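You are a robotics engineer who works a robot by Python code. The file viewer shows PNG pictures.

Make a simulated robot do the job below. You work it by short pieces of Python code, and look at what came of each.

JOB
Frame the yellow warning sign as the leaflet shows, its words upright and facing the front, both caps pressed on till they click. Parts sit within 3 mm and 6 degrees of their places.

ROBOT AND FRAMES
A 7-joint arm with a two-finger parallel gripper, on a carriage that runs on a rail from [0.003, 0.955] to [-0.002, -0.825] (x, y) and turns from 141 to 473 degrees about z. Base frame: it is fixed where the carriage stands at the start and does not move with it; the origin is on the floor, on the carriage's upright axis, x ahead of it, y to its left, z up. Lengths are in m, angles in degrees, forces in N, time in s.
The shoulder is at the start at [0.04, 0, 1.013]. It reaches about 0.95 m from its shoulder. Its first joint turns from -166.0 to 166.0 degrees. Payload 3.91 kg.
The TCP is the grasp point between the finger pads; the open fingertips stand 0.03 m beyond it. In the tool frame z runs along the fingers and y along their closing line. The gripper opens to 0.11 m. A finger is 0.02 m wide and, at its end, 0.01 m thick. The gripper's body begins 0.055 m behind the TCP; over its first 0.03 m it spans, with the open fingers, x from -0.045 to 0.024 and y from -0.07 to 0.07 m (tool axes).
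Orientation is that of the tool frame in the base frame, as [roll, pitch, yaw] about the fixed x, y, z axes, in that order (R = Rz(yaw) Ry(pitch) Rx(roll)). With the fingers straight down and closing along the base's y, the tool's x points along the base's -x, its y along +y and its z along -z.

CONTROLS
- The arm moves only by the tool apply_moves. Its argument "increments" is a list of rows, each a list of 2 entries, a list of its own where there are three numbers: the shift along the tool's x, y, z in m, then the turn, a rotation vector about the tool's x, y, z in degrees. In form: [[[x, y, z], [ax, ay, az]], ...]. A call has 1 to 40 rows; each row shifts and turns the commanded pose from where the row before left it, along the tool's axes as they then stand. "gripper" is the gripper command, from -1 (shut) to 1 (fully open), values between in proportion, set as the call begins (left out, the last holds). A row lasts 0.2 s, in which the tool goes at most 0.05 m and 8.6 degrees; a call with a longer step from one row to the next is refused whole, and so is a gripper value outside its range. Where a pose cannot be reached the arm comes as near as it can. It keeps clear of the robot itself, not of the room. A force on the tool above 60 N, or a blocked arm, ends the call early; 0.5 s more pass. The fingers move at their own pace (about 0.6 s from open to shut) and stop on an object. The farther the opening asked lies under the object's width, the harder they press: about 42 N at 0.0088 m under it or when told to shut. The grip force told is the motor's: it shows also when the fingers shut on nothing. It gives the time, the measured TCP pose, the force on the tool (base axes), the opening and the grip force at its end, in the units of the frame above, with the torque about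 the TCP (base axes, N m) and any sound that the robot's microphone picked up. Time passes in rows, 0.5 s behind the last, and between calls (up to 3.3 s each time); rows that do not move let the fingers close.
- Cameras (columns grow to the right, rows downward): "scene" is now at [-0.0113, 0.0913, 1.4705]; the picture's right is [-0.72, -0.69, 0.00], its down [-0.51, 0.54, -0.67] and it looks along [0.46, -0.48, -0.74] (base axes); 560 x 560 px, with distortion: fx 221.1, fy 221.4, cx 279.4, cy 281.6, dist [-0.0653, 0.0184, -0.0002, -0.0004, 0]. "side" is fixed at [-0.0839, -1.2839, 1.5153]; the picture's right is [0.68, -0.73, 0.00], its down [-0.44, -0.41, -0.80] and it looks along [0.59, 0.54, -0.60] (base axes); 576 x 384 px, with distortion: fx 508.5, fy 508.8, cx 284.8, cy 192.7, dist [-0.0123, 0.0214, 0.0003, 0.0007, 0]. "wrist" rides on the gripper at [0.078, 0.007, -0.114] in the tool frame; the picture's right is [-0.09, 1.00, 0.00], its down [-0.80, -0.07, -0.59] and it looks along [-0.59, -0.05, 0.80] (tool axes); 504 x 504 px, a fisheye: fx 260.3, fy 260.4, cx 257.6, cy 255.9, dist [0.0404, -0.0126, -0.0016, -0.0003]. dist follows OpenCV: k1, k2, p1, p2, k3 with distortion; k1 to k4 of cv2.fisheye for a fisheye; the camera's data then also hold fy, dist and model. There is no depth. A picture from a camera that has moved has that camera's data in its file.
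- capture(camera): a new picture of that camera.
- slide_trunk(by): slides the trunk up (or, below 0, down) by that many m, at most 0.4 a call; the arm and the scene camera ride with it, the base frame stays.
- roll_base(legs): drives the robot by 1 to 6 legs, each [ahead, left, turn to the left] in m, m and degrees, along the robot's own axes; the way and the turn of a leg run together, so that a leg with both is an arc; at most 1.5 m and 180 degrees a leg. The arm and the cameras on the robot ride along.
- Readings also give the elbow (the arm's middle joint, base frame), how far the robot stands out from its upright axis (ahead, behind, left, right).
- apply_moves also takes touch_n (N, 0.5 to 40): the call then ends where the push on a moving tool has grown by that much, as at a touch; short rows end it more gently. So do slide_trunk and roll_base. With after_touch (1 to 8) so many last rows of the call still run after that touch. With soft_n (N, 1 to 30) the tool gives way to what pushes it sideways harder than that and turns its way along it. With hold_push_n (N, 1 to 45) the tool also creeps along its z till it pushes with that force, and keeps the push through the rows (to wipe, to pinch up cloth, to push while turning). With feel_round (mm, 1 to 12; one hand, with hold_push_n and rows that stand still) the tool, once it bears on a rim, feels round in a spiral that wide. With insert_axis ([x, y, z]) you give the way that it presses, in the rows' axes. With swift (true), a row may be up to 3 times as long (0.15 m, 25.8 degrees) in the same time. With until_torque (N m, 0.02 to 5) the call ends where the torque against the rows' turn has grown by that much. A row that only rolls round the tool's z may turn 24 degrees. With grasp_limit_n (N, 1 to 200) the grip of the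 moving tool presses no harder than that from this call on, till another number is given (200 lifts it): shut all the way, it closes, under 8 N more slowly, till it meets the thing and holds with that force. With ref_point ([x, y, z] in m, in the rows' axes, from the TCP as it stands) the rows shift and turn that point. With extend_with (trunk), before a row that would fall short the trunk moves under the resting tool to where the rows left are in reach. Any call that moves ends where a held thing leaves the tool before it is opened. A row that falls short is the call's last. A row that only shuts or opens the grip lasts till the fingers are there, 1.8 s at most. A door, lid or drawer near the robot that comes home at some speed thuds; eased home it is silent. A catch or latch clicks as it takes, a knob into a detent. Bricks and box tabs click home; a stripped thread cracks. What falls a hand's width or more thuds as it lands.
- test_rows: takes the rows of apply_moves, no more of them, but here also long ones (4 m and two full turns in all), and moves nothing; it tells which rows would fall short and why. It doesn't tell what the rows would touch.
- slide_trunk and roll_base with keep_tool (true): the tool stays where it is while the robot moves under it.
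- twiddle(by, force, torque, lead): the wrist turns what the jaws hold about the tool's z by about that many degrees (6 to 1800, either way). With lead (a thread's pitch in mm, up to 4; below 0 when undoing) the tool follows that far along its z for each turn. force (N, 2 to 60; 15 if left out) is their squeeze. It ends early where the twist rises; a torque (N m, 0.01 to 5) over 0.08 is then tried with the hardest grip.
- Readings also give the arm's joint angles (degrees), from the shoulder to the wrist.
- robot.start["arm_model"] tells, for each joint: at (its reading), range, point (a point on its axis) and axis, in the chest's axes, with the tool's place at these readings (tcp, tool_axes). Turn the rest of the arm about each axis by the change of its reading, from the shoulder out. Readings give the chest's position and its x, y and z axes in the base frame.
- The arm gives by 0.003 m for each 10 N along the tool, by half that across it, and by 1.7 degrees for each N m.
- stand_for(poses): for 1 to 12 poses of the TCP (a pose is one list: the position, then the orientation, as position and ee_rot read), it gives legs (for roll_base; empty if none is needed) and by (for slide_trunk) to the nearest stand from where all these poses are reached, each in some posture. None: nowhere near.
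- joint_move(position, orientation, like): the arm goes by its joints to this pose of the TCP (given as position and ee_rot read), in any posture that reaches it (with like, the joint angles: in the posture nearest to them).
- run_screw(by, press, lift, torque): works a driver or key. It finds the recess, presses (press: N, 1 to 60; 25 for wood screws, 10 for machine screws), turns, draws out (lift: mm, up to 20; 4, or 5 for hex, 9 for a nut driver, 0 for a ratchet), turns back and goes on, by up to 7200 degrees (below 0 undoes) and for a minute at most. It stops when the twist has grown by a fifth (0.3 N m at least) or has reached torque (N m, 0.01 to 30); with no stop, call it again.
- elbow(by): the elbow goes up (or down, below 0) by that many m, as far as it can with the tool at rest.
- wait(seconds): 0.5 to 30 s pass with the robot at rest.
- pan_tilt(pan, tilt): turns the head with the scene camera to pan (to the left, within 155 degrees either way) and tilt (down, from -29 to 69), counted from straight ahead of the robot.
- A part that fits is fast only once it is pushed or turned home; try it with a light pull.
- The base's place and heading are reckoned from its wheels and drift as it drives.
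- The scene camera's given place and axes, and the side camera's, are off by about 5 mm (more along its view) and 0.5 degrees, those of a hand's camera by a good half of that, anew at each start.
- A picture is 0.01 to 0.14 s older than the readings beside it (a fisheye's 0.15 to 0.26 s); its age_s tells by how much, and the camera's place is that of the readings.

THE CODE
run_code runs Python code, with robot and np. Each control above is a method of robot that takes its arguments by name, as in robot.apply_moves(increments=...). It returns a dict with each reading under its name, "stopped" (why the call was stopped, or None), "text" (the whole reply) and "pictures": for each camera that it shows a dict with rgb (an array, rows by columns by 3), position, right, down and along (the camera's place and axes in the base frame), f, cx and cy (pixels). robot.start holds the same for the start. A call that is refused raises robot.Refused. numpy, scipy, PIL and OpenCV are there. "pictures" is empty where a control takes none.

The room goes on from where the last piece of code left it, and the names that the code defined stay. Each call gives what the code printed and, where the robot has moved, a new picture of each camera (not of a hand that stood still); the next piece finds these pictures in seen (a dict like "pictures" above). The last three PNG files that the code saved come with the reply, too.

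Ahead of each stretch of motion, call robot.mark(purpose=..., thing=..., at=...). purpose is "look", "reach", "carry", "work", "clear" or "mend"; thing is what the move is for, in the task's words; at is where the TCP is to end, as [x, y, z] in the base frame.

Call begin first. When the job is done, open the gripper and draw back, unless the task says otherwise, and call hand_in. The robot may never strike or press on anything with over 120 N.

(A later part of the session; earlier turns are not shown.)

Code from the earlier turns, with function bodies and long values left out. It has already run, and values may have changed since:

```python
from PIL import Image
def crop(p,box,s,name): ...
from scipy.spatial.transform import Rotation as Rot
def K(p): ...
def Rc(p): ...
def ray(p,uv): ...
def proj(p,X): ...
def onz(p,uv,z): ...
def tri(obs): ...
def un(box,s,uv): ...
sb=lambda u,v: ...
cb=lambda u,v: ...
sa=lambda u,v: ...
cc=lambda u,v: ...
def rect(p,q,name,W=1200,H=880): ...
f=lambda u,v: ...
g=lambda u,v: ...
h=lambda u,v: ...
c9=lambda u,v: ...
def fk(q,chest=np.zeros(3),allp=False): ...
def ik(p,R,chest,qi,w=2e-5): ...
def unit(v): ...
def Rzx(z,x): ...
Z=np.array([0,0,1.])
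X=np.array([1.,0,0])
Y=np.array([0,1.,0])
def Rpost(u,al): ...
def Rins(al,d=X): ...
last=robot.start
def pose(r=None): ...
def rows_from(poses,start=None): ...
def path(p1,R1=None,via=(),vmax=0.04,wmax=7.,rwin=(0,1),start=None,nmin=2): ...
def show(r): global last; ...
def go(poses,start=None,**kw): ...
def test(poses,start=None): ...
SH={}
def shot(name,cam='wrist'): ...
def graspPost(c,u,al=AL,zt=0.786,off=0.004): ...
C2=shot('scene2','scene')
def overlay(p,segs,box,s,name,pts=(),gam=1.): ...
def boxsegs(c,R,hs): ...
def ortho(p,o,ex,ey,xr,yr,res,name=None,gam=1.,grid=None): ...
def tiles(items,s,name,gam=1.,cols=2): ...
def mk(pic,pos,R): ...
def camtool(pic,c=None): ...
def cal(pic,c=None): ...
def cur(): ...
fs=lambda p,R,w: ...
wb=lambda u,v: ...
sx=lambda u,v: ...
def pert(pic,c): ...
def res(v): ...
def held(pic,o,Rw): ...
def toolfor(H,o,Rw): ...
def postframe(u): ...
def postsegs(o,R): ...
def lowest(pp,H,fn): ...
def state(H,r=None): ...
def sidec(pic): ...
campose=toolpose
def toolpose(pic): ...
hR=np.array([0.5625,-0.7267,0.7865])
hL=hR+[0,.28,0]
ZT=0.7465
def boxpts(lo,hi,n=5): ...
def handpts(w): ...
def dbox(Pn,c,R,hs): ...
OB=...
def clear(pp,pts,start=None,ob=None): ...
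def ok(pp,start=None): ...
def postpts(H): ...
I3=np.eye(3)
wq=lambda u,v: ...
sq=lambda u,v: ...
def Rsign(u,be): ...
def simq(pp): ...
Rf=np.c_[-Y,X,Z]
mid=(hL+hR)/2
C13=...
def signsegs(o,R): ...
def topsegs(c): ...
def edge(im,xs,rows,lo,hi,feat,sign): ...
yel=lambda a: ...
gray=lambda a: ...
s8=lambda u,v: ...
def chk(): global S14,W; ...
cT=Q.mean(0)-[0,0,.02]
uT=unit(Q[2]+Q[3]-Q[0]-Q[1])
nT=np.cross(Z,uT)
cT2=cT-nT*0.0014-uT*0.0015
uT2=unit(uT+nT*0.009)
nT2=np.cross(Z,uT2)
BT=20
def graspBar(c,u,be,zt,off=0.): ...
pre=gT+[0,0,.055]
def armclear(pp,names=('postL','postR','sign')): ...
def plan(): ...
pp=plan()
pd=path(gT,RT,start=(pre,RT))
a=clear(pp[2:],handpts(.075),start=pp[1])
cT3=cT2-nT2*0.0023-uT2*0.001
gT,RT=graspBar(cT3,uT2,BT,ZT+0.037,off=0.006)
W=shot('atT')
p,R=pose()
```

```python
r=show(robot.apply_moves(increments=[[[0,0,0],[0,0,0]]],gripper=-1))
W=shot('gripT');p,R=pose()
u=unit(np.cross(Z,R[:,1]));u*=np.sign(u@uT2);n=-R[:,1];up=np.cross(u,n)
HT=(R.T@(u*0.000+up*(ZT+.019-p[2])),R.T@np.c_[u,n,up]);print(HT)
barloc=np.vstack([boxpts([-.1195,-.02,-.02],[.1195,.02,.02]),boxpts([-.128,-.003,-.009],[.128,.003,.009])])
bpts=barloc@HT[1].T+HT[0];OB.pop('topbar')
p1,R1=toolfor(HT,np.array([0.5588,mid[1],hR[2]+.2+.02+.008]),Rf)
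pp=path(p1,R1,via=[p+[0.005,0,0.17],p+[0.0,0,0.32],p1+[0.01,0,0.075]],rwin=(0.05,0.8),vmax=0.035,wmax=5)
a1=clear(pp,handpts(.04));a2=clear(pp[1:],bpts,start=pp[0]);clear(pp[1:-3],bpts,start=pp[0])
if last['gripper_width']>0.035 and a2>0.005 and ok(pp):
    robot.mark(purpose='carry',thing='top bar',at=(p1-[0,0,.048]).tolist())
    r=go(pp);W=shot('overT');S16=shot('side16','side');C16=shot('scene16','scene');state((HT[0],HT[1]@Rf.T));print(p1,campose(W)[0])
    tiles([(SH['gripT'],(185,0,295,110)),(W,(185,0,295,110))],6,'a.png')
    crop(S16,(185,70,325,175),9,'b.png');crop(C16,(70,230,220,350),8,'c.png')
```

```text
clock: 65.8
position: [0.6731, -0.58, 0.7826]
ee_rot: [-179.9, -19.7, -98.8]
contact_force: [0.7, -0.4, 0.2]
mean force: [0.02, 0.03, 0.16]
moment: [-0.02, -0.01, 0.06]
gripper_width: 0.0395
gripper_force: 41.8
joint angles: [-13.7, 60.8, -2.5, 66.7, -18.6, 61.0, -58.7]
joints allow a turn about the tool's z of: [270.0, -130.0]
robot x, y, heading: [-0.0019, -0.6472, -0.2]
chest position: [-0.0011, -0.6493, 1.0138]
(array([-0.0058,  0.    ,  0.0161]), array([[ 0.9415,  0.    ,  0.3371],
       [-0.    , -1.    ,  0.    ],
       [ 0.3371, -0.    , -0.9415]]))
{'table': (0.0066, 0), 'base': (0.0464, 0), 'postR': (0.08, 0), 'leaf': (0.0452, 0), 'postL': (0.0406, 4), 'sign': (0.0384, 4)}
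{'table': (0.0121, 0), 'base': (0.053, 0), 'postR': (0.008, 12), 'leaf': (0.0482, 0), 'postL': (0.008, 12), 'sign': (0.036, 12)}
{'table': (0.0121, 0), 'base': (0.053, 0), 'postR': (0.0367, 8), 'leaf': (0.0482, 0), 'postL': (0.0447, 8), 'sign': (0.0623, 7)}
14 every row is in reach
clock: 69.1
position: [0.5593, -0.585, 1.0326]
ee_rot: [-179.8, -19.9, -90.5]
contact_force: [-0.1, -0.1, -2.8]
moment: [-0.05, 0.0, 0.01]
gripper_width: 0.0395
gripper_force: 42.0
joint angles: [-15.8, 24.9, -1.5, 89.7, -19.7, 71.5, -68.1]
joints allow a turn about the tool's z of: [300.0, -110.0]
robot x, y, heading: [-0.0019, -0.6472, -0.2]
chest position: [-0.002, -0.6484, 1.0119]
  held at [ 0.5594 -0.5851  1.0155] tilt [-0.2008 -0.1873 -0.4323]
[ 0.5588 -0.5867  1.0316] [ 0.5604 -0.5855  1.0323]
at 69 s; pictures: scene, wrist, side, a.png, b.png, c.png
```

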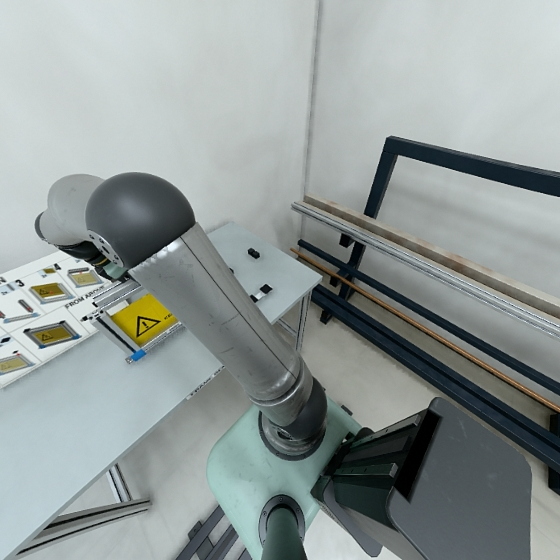

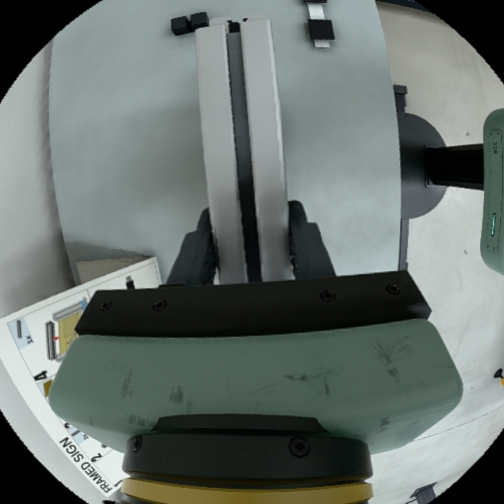

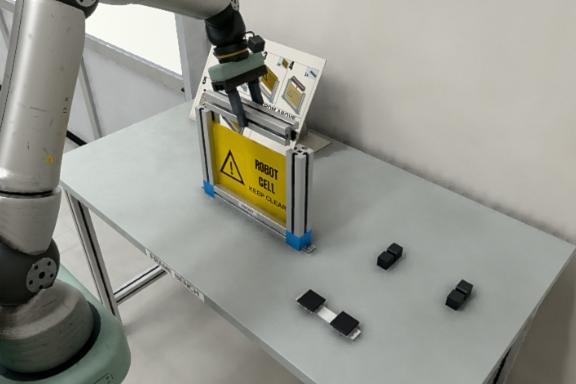

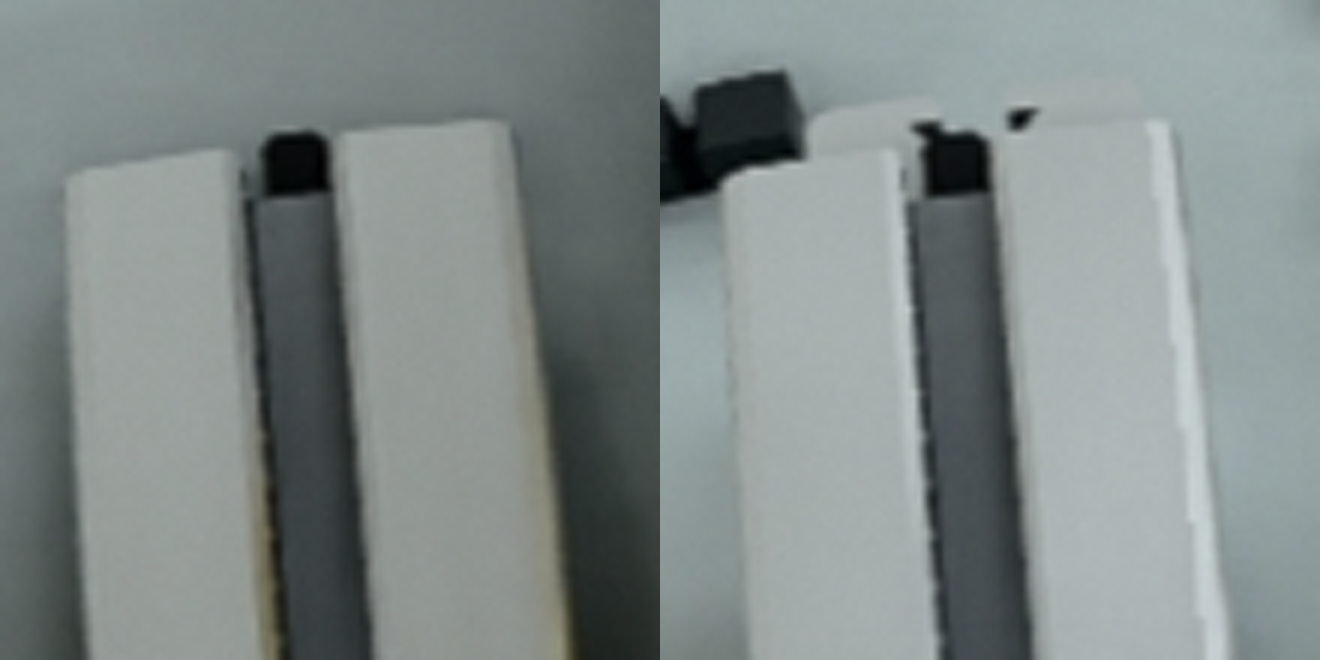

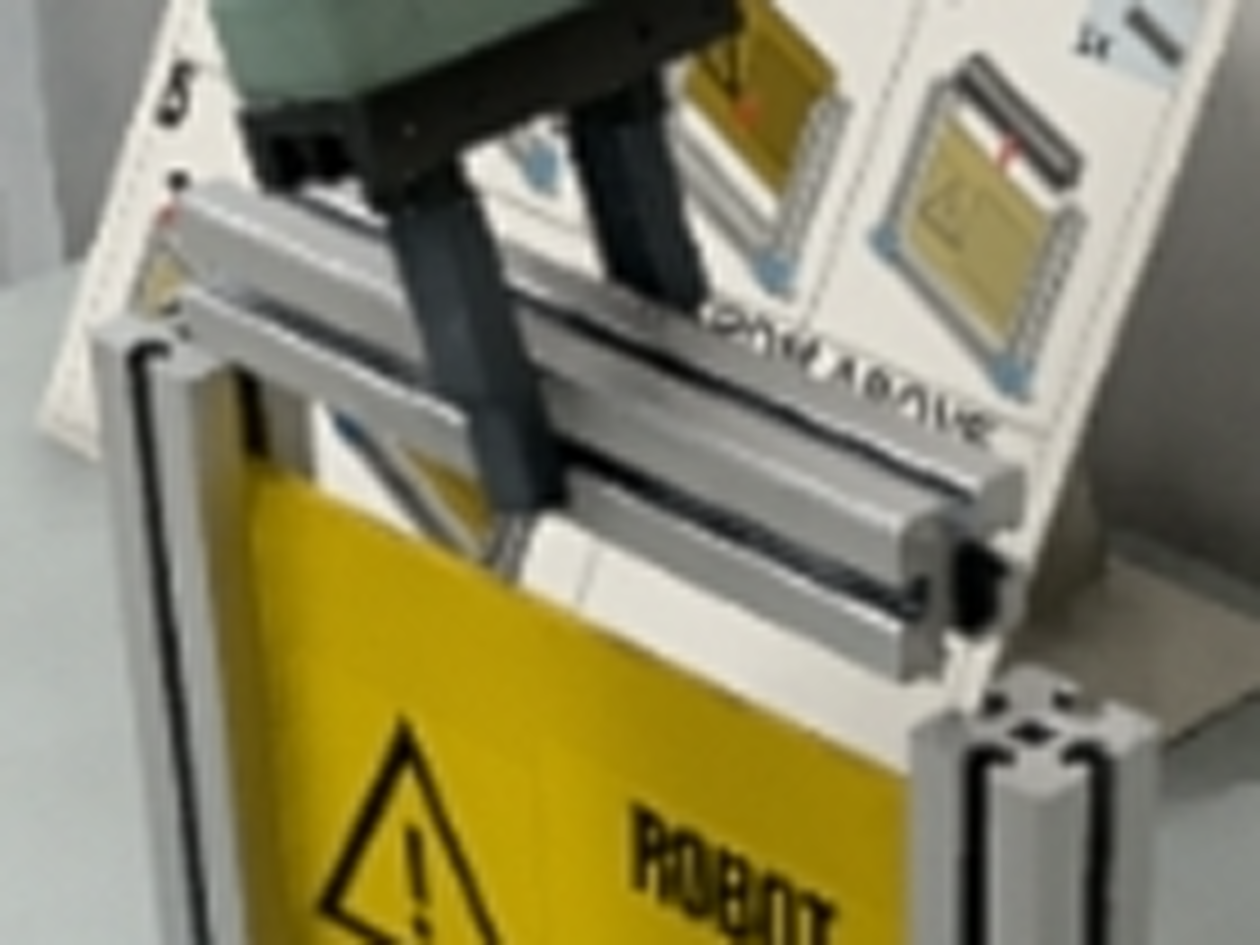

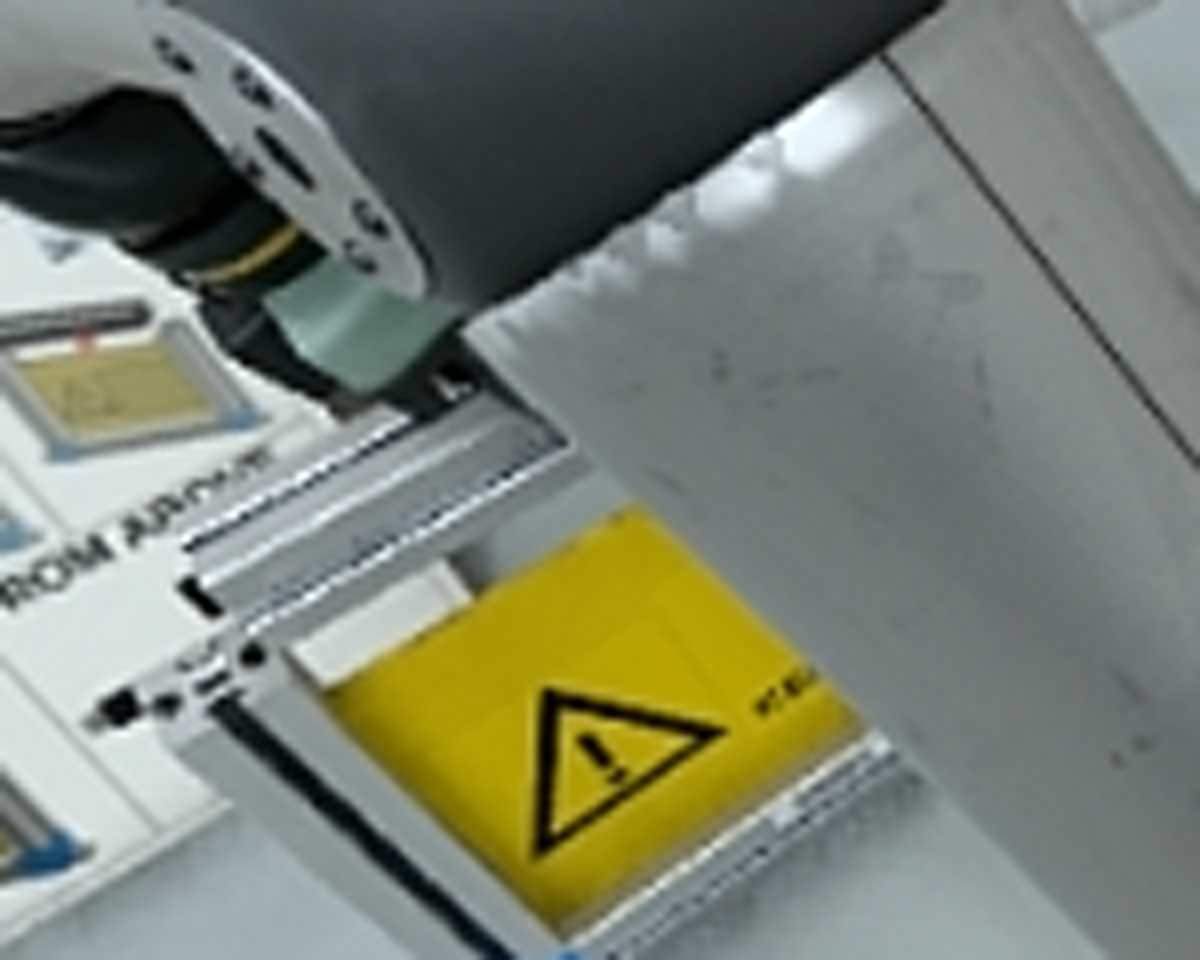

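```python
def chkT():
    global W,S16
    W=shot('overT');S16=shot('side16','side');state((HT[0],HT[1]@Rf.T))
    p,R=pose();o=p+R@HT[0];Rb=R@HT[1];e=o+Rb@[.1195,0,.02];print('end',e-hR)
    a,xs,ys=ortho(cal(W),np.r_[hR[:2],e[2]],-X,Y,(-.025,.03),(-.03,.04),0.0001,'t1.png',grid=0.005)
    print('bar slot',edge(a,xs,slice(640,700),-.005,.003,gray,-1),edge(a,xs,slice(640,700),.003,.011,gray,1))
    b,xs,ys=ortho(cal(W),hR+[0,0,.2],-X,Y,(-.025,.03),(-.03,.04),0.0001,'t2.png',grid=0.005)
    Image.fromarray(np.hstack([np.array(Image.open('t1.png')),np.array(Image.open('t2.png'))])).save('a.png')
    ortho(sidec(S16),mid+[-.02,0,.2],-Y,-Z,(-.17,.17),(-.06,.05),0.00025,'b.png',grid=0.02)
    overlay(sidec(S16),boxsegs(o+[.0035,0,0],Rb,[.1195,.02,.02])+topsegs(hL+[0,0,.2])+topsegs(hR+[0,0,.2]),(185,70,325,175),9,'c.png')
    im,xs,ys=ortho(cal(W),[0.325,-0.6,ZT],-X,Y,(-.05,.05),(-.3,.0),0.0005)
    print('table edge',np.array([edge(im,xs,slice(i,i+50),-.02,.02,gray,-1)*1000 for i in range(0,550,50)]))
chkT()
```

```text
held at [ 0.5594 -0.5851  1.0155] tilt [-0.2008 -0.1873 -0.4323]
end [-0.0041  0.0222  0.2494]
bar slot 7.638364962018947e-05 0.0078093769812012095
table edge [ 2.9332  3.1489  3.1375 -0.8458  5.7274  3.3761  3.5314  3.5964  3.6964  3.9715  3.9413]
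at 69 s; pictures: a.png, b.png, c.png
```

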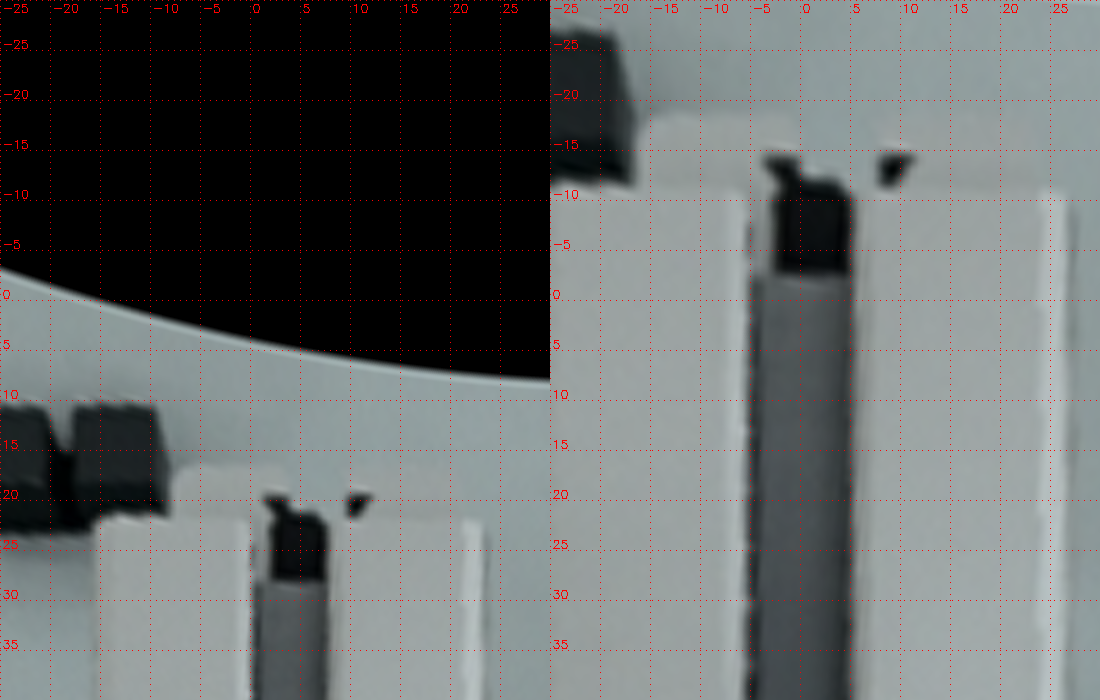

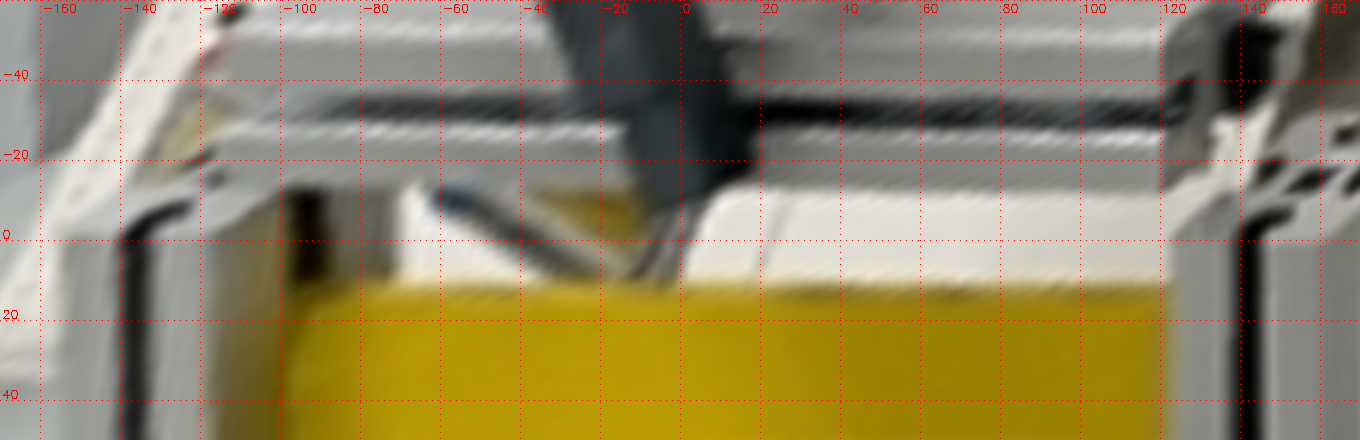

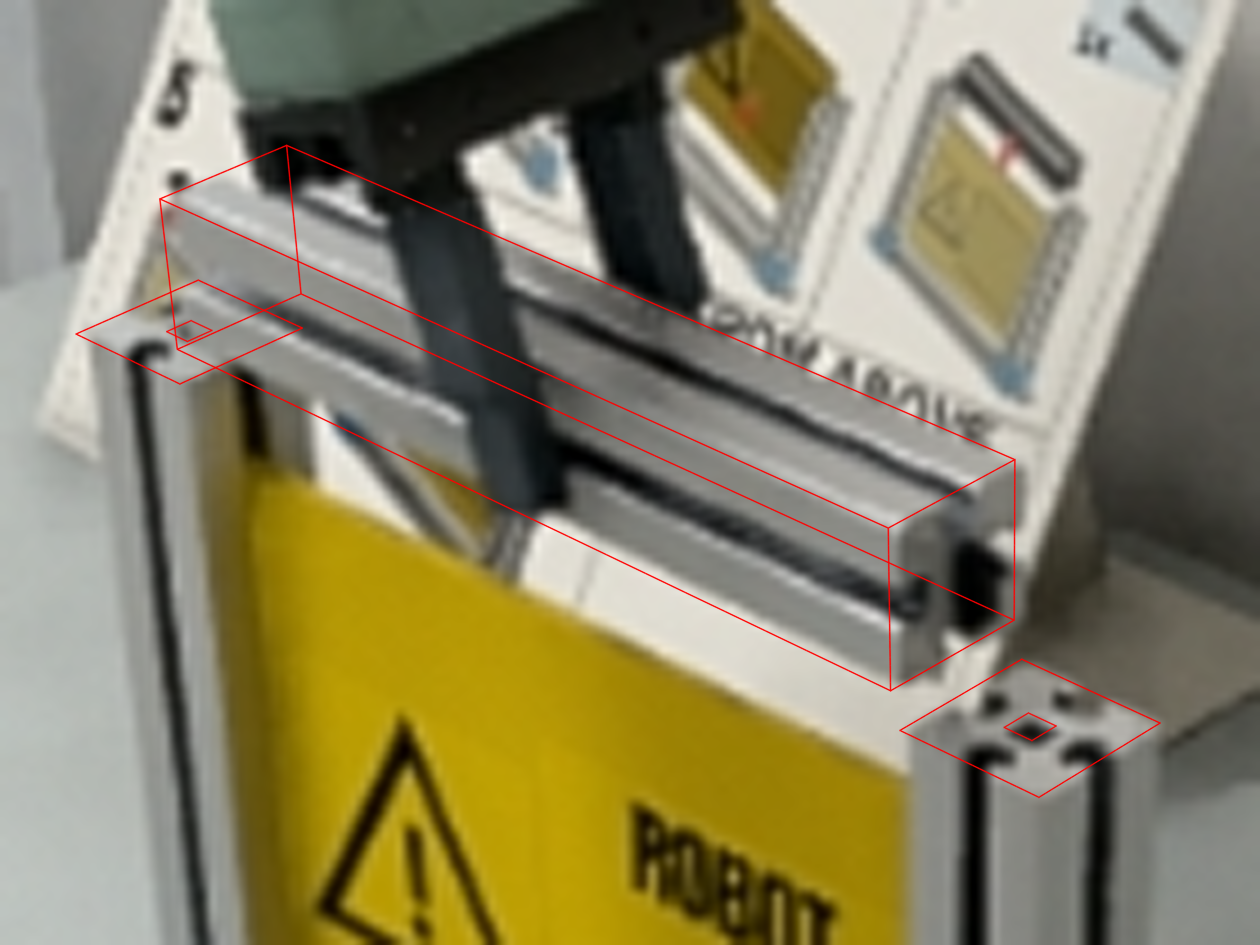

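```python
p,R=pose();o=p+R@HT[0]
def barpose(d,tilt): return toolfor(HT,o+np.array(d)/1000,Rot.from_euler('x',tilt,degrees=True).as_matrix()@Rf)
pp=[barpose([-.5,.1,-2],1),barpose([-.8,.2,-5],2),barpose([-.8,.2,-8],2),barpose([-.8,.2,-10],2),barpose([-.8,-1,-10.5],2),barpose([-.8,-2,-11],2),barpose([-.8,-2,-13],1.5),barpose([-.8,-1.6,-15],.8),barpose([-.8,-1,-17],0)]
r=go(pp,touch_n=3.5);chkT()
```

```text
clock: 71.4
position: [0.5569, -0.5873, 1.017]
ee_rot: [179.9, -19.8, -89.9]
contact_force: [0.1, 0.9, -4.1]
moment: [-0.02, 0.03, 0.01]
gripper_width: 0.0395
gripper_force: 41.7
joint angles: [-15.6, 25.5, -1.4, 91.5, -20.0, 69.3, -67.9]
joints allow a turn about the tool's z of: [300.0, -110.0]
robot x, y, heading: [-0.0019, -0.6472, -0.2]
chest position: [-0.002, -0.6482, 1.0118]
  held at [ 0.5569 -0.5873  0.9999] tilt [-0.1001  0.094   0.0662]
end [-0.0055  0.0199  0.2336]
bar slot 0.0015550033171273096 0.009265784140900134
table edge [ 4.9963  5.1852  5.3286 -3.2058 13.9358  5.3115  5.2686  5.2745  5.228   5.4267  5.2913]
at 71 s; pictures: scene, wrist, side, a.png, b.png, c.png
```

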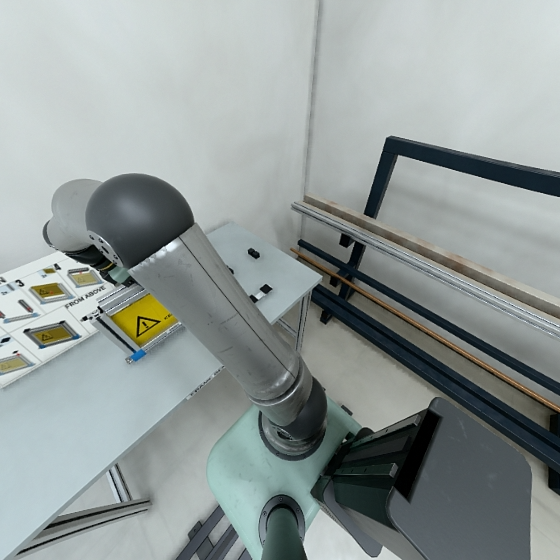

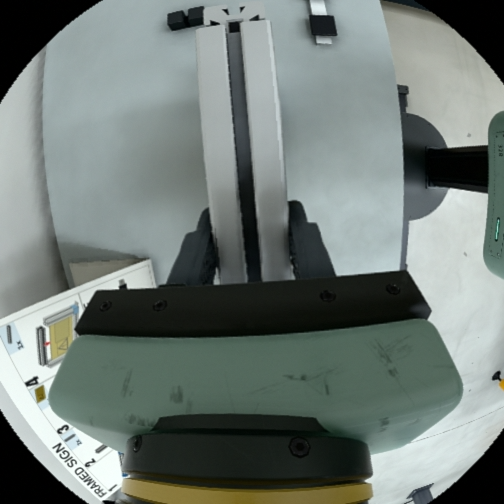

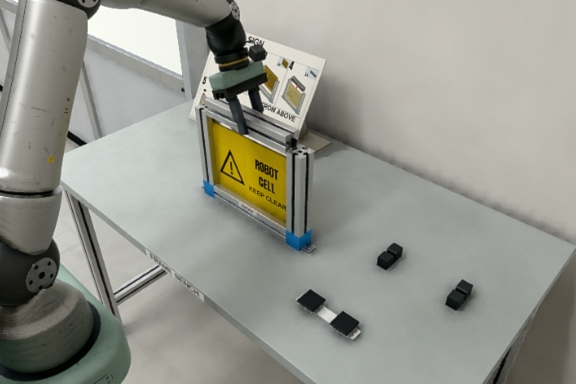

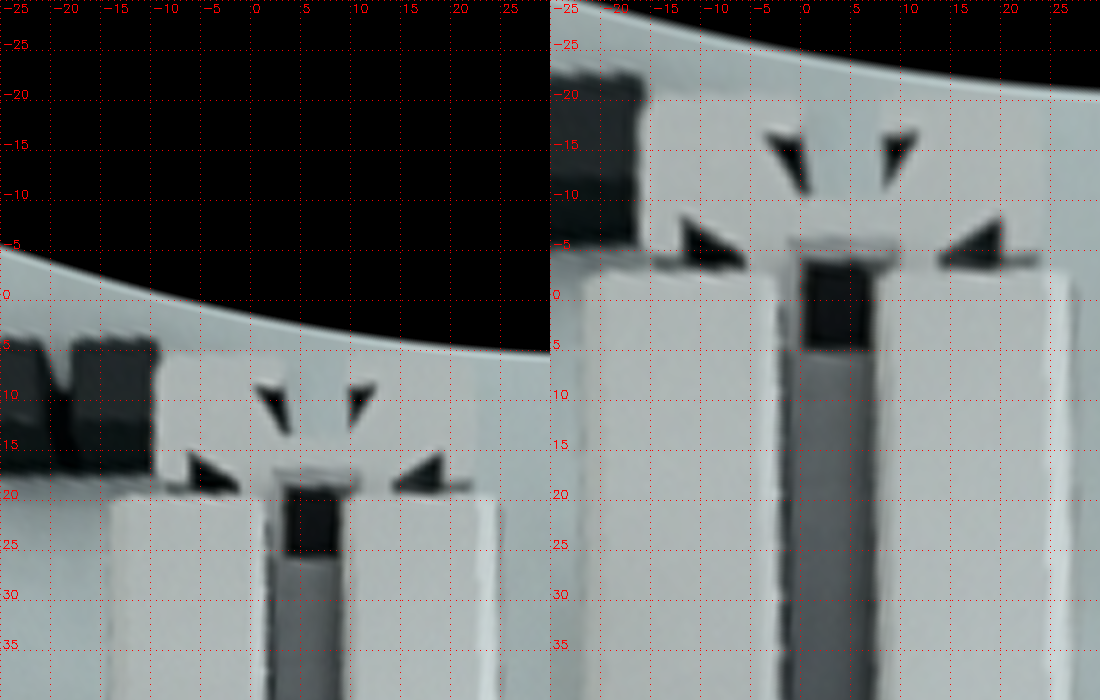

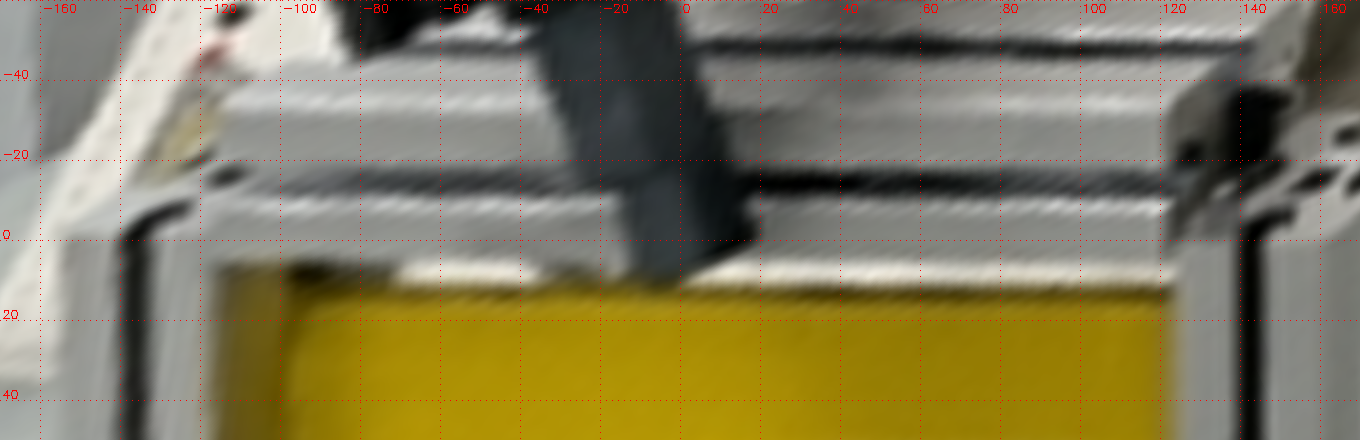

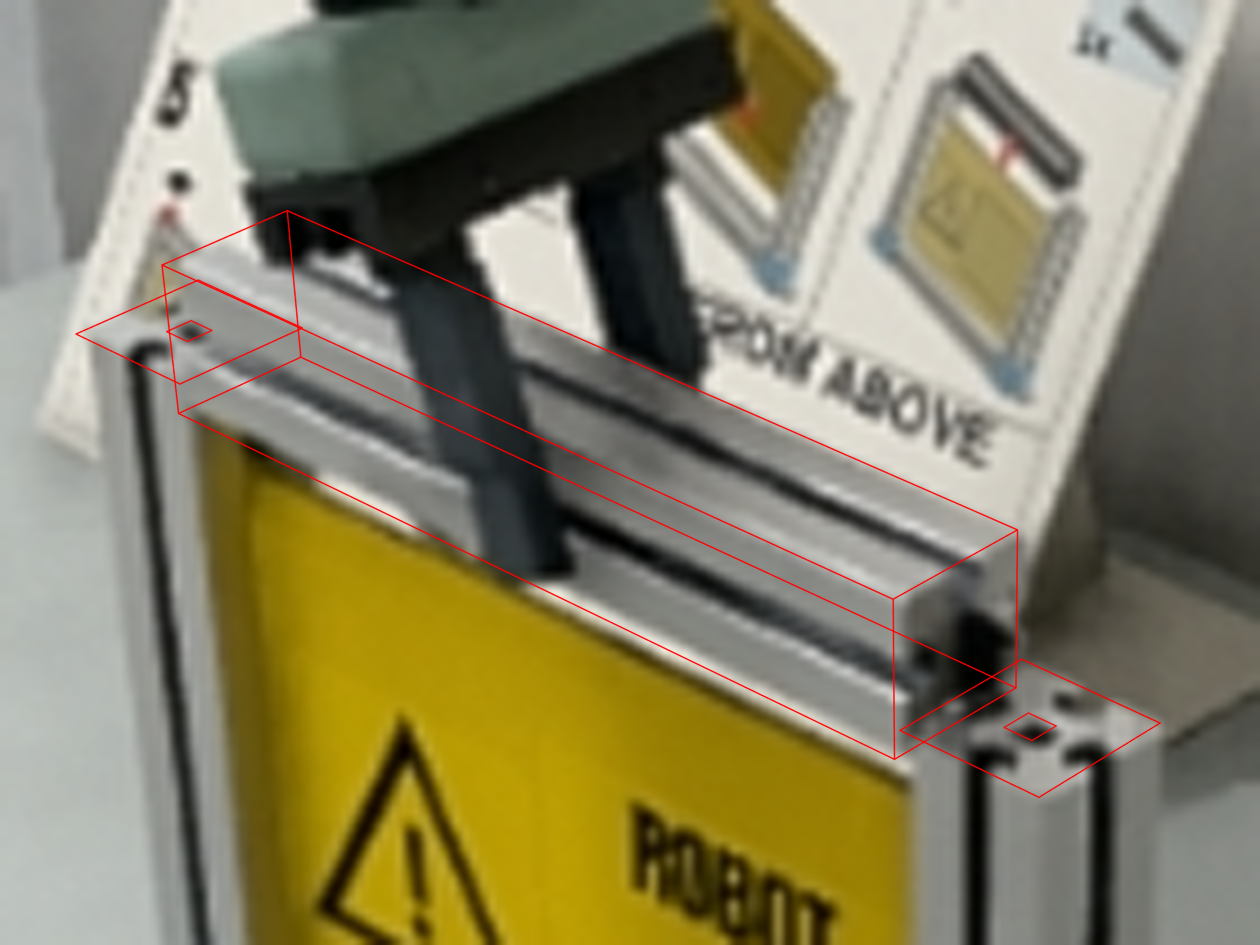

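```python
p,R=pose()
R1=Rot.from_euler('z',-0.15,degrees=True).as_matrix()@R
pp=[(p+[0.0015,0.0002,-z],R1) for z in (0.0005,0.002,0.004,0.006,0.009,0.013,0.018,0.023,0.027,0.031,0.035,0.039,0.042)]
r=go(pp,touch_n=4);chkT()
```

```text
clock: 74.4
position: [0.5588, -0.5863, 0.9812]
ee_rot: [179.9, -19.7, -89.9]
contact_force: [-0.1, 0.3, -3.1]
moment: [0.09, -0.01, -0.05]
gripper_width: 0.0395
gripper_force: 42.1
joint angles: [-15.6, 27.8, -1.4, 93.7, -20.4, 65.0, -66.3]
joints allow a turn about the tool's z of: [300.0, -120.0]
robot x, y, heading: [-0.0019, -0.6472, -0.2]
chest position: [-0.0021, -0.6484, 1.0118]
stopped in row 13: the force on the tool changed by as much as was asked; the commanded pose now lies on the row's line, as far along as the tool got
  held at [ 0.5588 -0.5863  0.9641] tilt [-0.0001  0.0941  0.0663]
end [-0.0036  0.0209  0.1976]
bar slot -0.00034244750800329005 0.007345101648899668
table edge [  2.7235   2.9039   3.3047  -6.7378 -11.5752   3.4553   1.9413   3.4406   3.6016   3.8149   4.056 ]
at 74 s; pictures: scene, wrist, side, a.png, b.png, c.png
```

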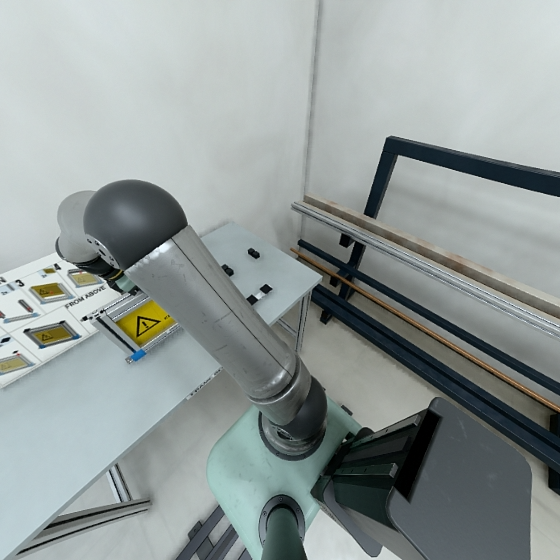

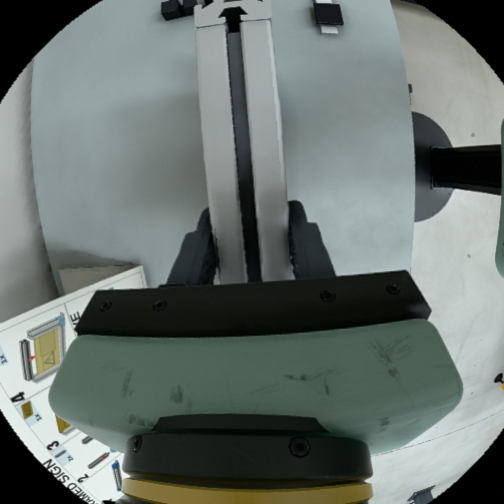

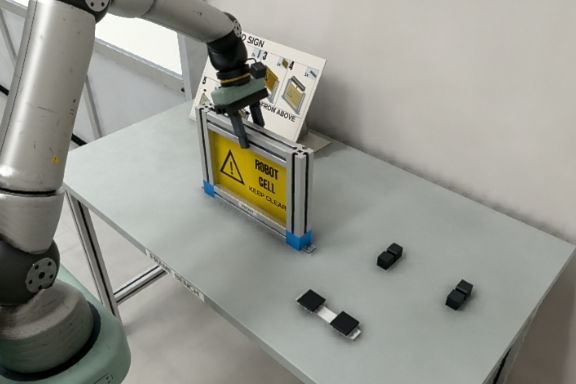

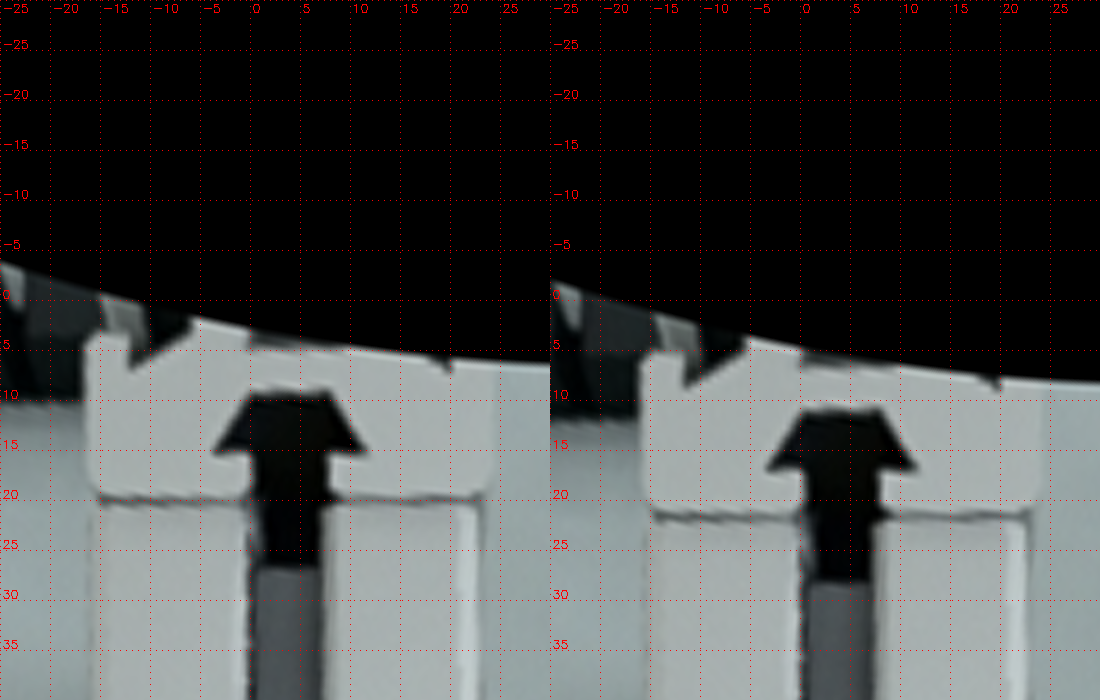

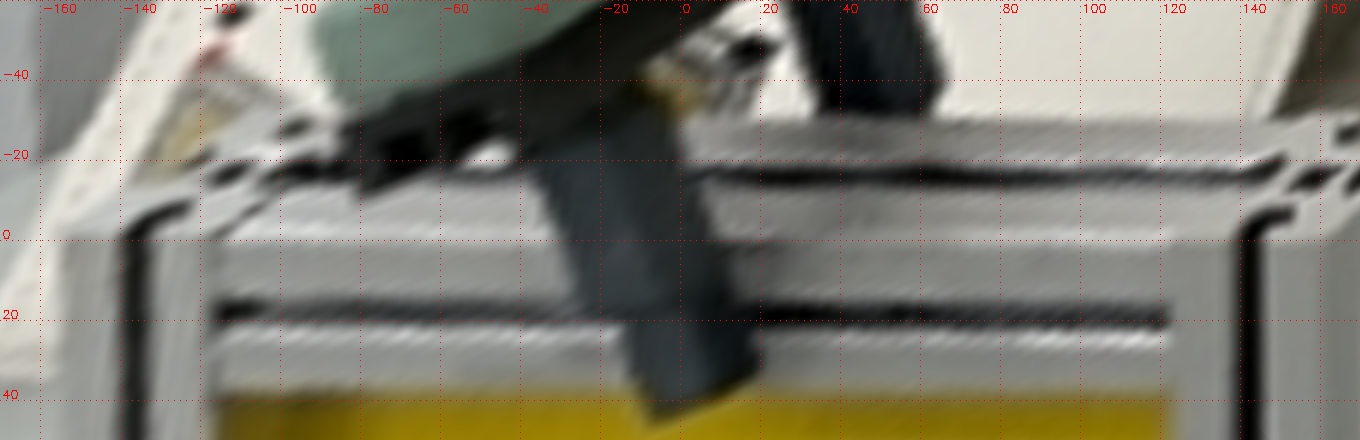

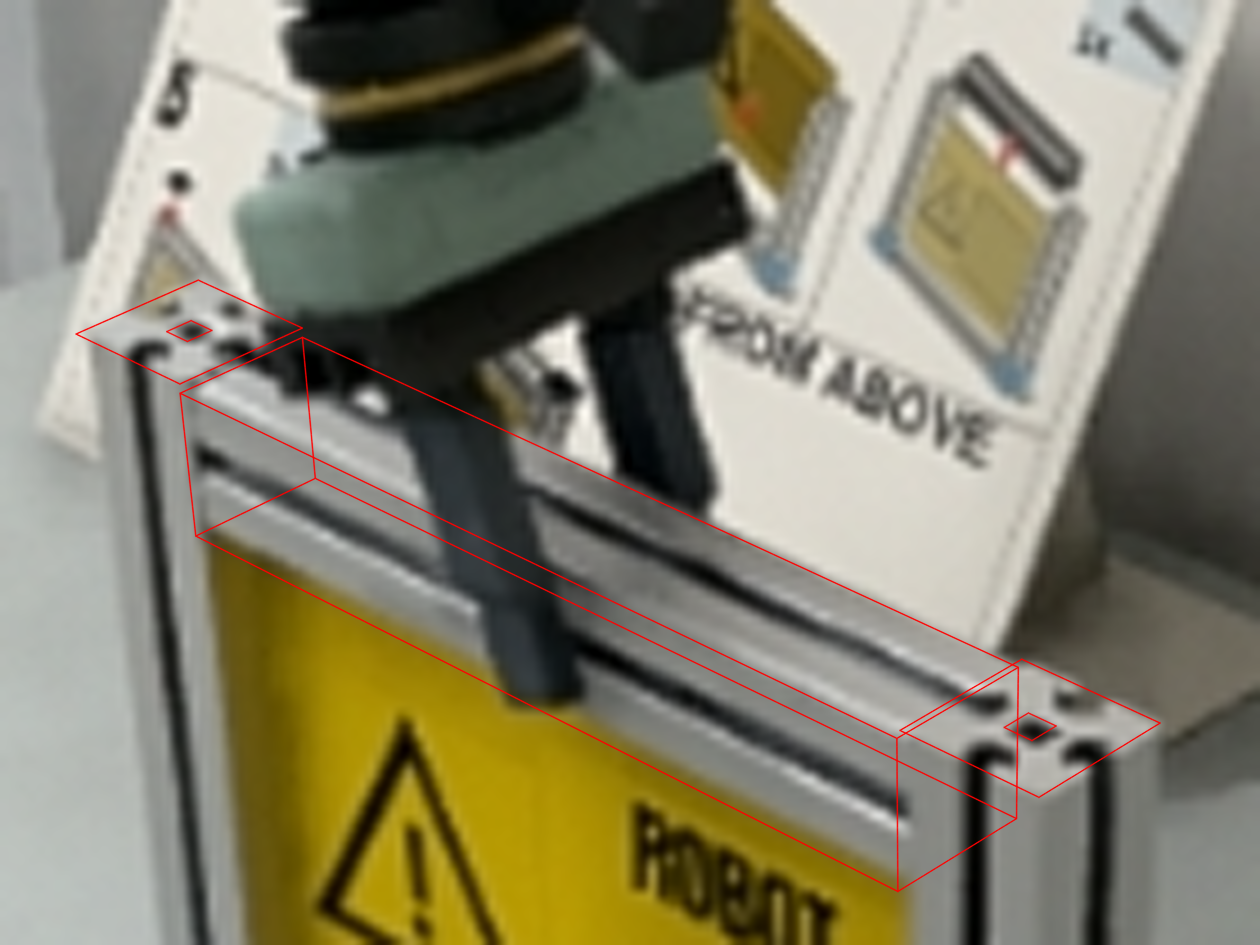

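```python
C17=shot('scene17','scene')
tiles([(SH['preS'],(415,275,475,335)),(SH['atS'],(435,312,495,372)),(SH['inS'],(295,10,355,70)),(SH['overS2'],(280,60,340,120))],9,'a.png',gam=0.55)
tiles([(S16,(288,280,372,346))],13,'b.png',gam=0.45,cols=1)
tiles([(C13,(238,278,278,312)),(C2,(326,214,366,248))],16,'c.png',gam=0.55)
```

```text
at 74 s; pictures: a.png, b.png, c.png
```

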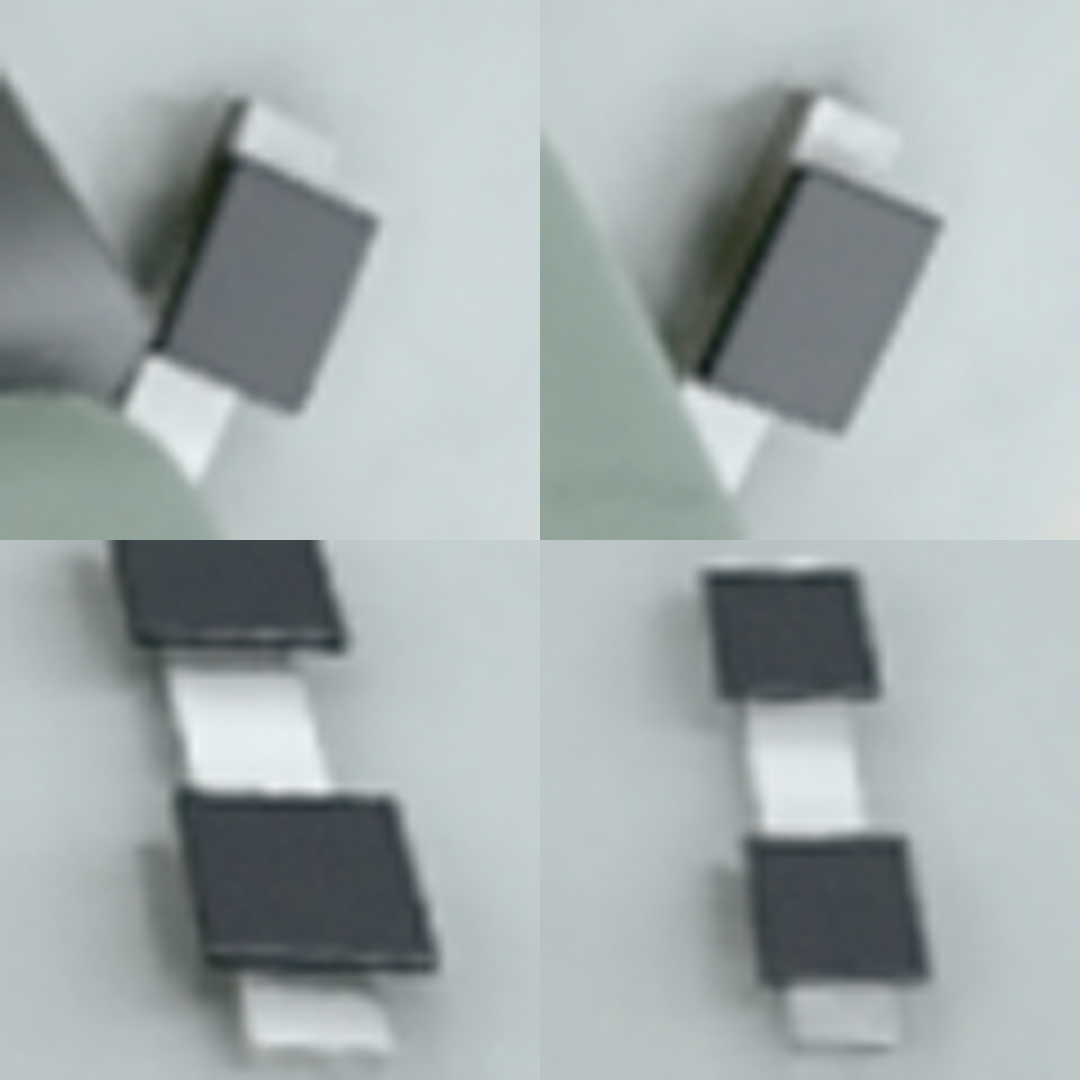

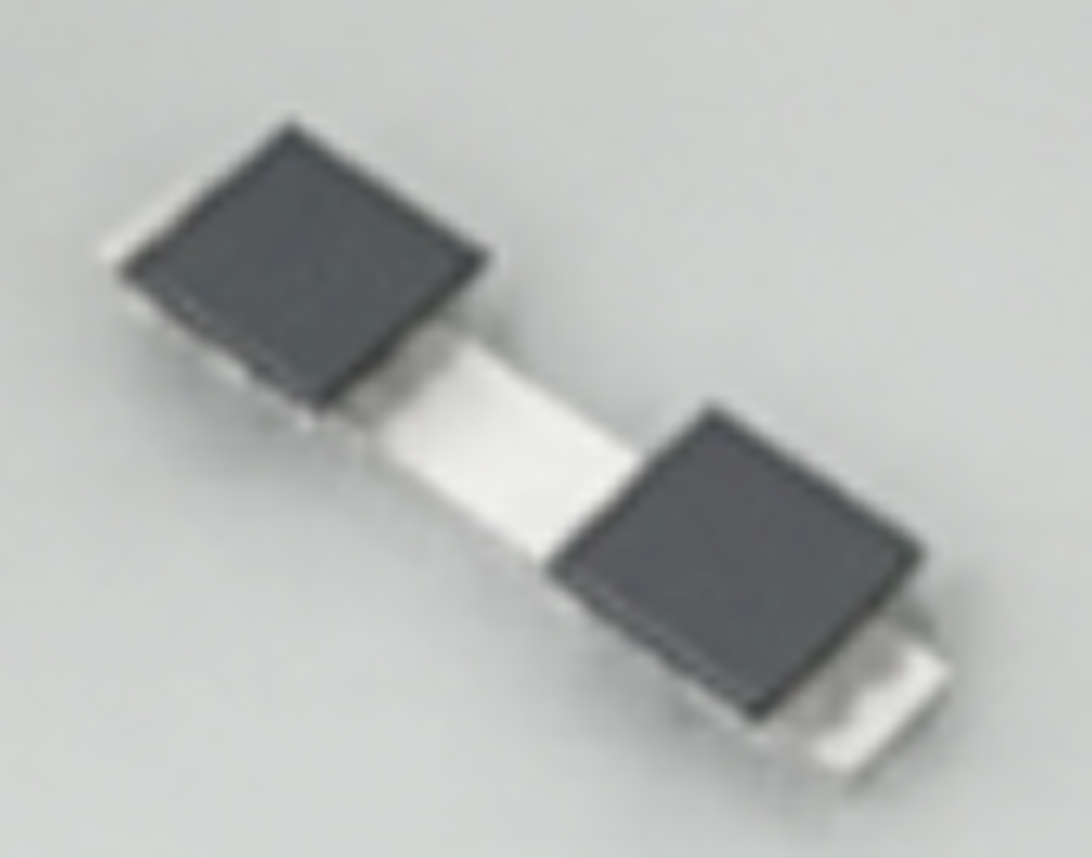

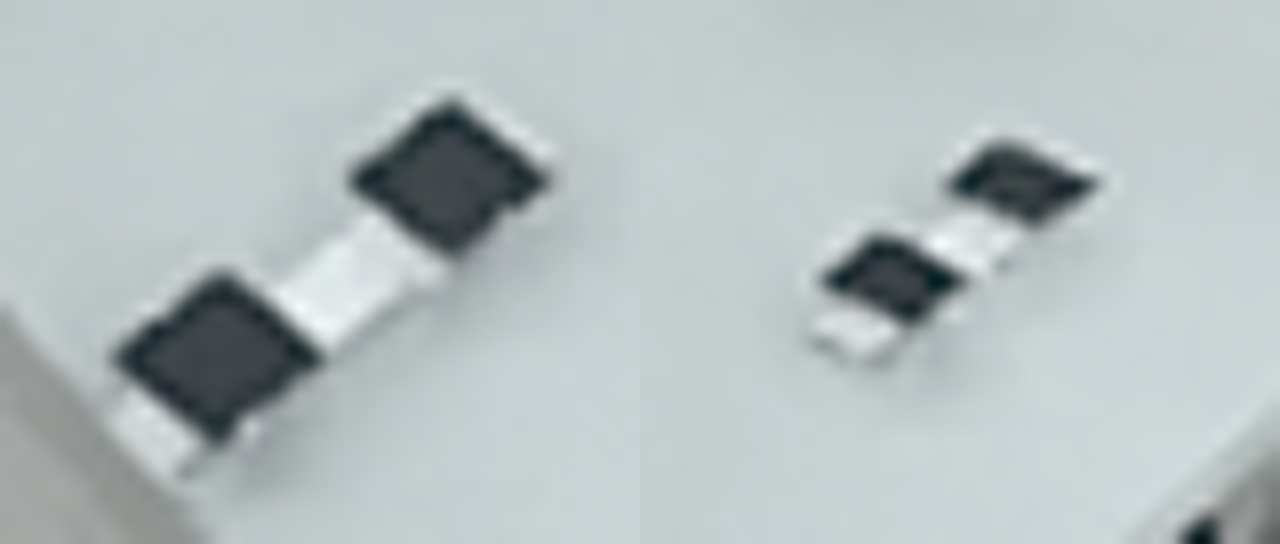

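```python
t0=lambda u,v:(cal(SH['preS']),un((415,275),9,(u,v)));t1=lambda u,v:(cal(SH['atS']),un((435,312),9,(u-540,v)))
t2=lambda u,v:(cal(SH['inS']),un((295,10),9,(u,v-540)));t3=lambda u,v:(cal(SH['overS2']),un((280,60),9,(u-540,v-540)));ts=lambda u,v:(sidec(S16),un((288,280),13,(u,v)))
for n,ob in [('far +x-y',[t0(236,160),t1(806,167),t3(702,571),ts(928,545)]),('far -x-y',[t0(381,220),t1(946,222),t3(857,569),ts(756,706)]),('far -x+y',[t0(299,416),t1(843,437),t3(880,692),ts(543,563)]),('far +x+y',[t0(161,354),t1(707,384),t3(721,694),ts(713,400)]),
 ('near +x-y',[t2(176,788),t3(744,838),ts(493,254)]),('near -x-y',[t2(396,797),t3(905,836),ts(316,398)]),('near -x+y',[t2(439,955),t3(930,975),ts(114,268)]),('near +x+y',[t2(205,948),t3(762,979),ts(290,117)]),
 ('rack +x-y',[t0(254,96),t1(822,93),ts(955,668)]),('rack -x-y',[t0(340,138),t1(906,132),ts(842,775)]),('rack +x+y',[t2(250,1050),t3(795,1044)])]:
    print(n,*tri(ob))
```

```text
far +x-y [ 0.4596 -0.9661  0.7637] [array([-0.7, -0. ]), array([-1.3,  0.7]), array([ 0.6, -1.3]), array([-0.2,  0.2])]
far -x-y [ 0.4211 -0.9665  0.7643] [array([-1. ,  0.6]), array([-1.4,  0.9]), array([ 0.9, -1.4]), array([0.6, 0.4])]
far -x+y [ 0.4209 -0.9281  0.7639] [array([-1. ,  0.3]), array([-1.2,  0.4]), array([ 1. , -1.3]), array([0.1, 0.1])]
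far +x+y [ 0.4593 -0.9285  0.7643] [array([-1.1,  0.4]), array([-1.4,  0.8]), array([ 0.7, -1.7]), array([-0. ,  0.5])]
near +x-y [ 0.4603 -0.8856  0.7635] [array([-0.7,  0.8]), array([ 0.1, -1. ]), array([-0.6, -0. ])]
near -x-y [ 0.4223 -0.8846  0.7643] [array([-0.6,  0.9]), array([ 0.5, -0.8]), array([-0.1, -0.2])]
near -x+y [ 0.4216 -0.847   0.7643] [array([-0.3,  1.3]), array([ 0.5, -0.8]), array([ 0.3, -0.3])]
near +x+y [ 0.4609 -0.8467  0.7646] [array([-0.3,  1.1]), array([ 0.1, -1. ]), array([-0.2, -0.2])]
rack +x-y [ 0.4519 -0.9787  0.7544] [array([0.2, 0.3]), array([-0.2,  0.4]), array([0.5, 0.2])]
rack -x-y [ 0.4271 -0.9784  0.7538] [array([0.2, 0.6]), array([-0.2,  0.5]), array([0.9, 0.5])]
rack +x+y [ 0.4557 -0.8285  0.7627] [array([0., 0.]), array([-0., -0.])]
at 74 s; pictures: none, as the robot has not moved
```

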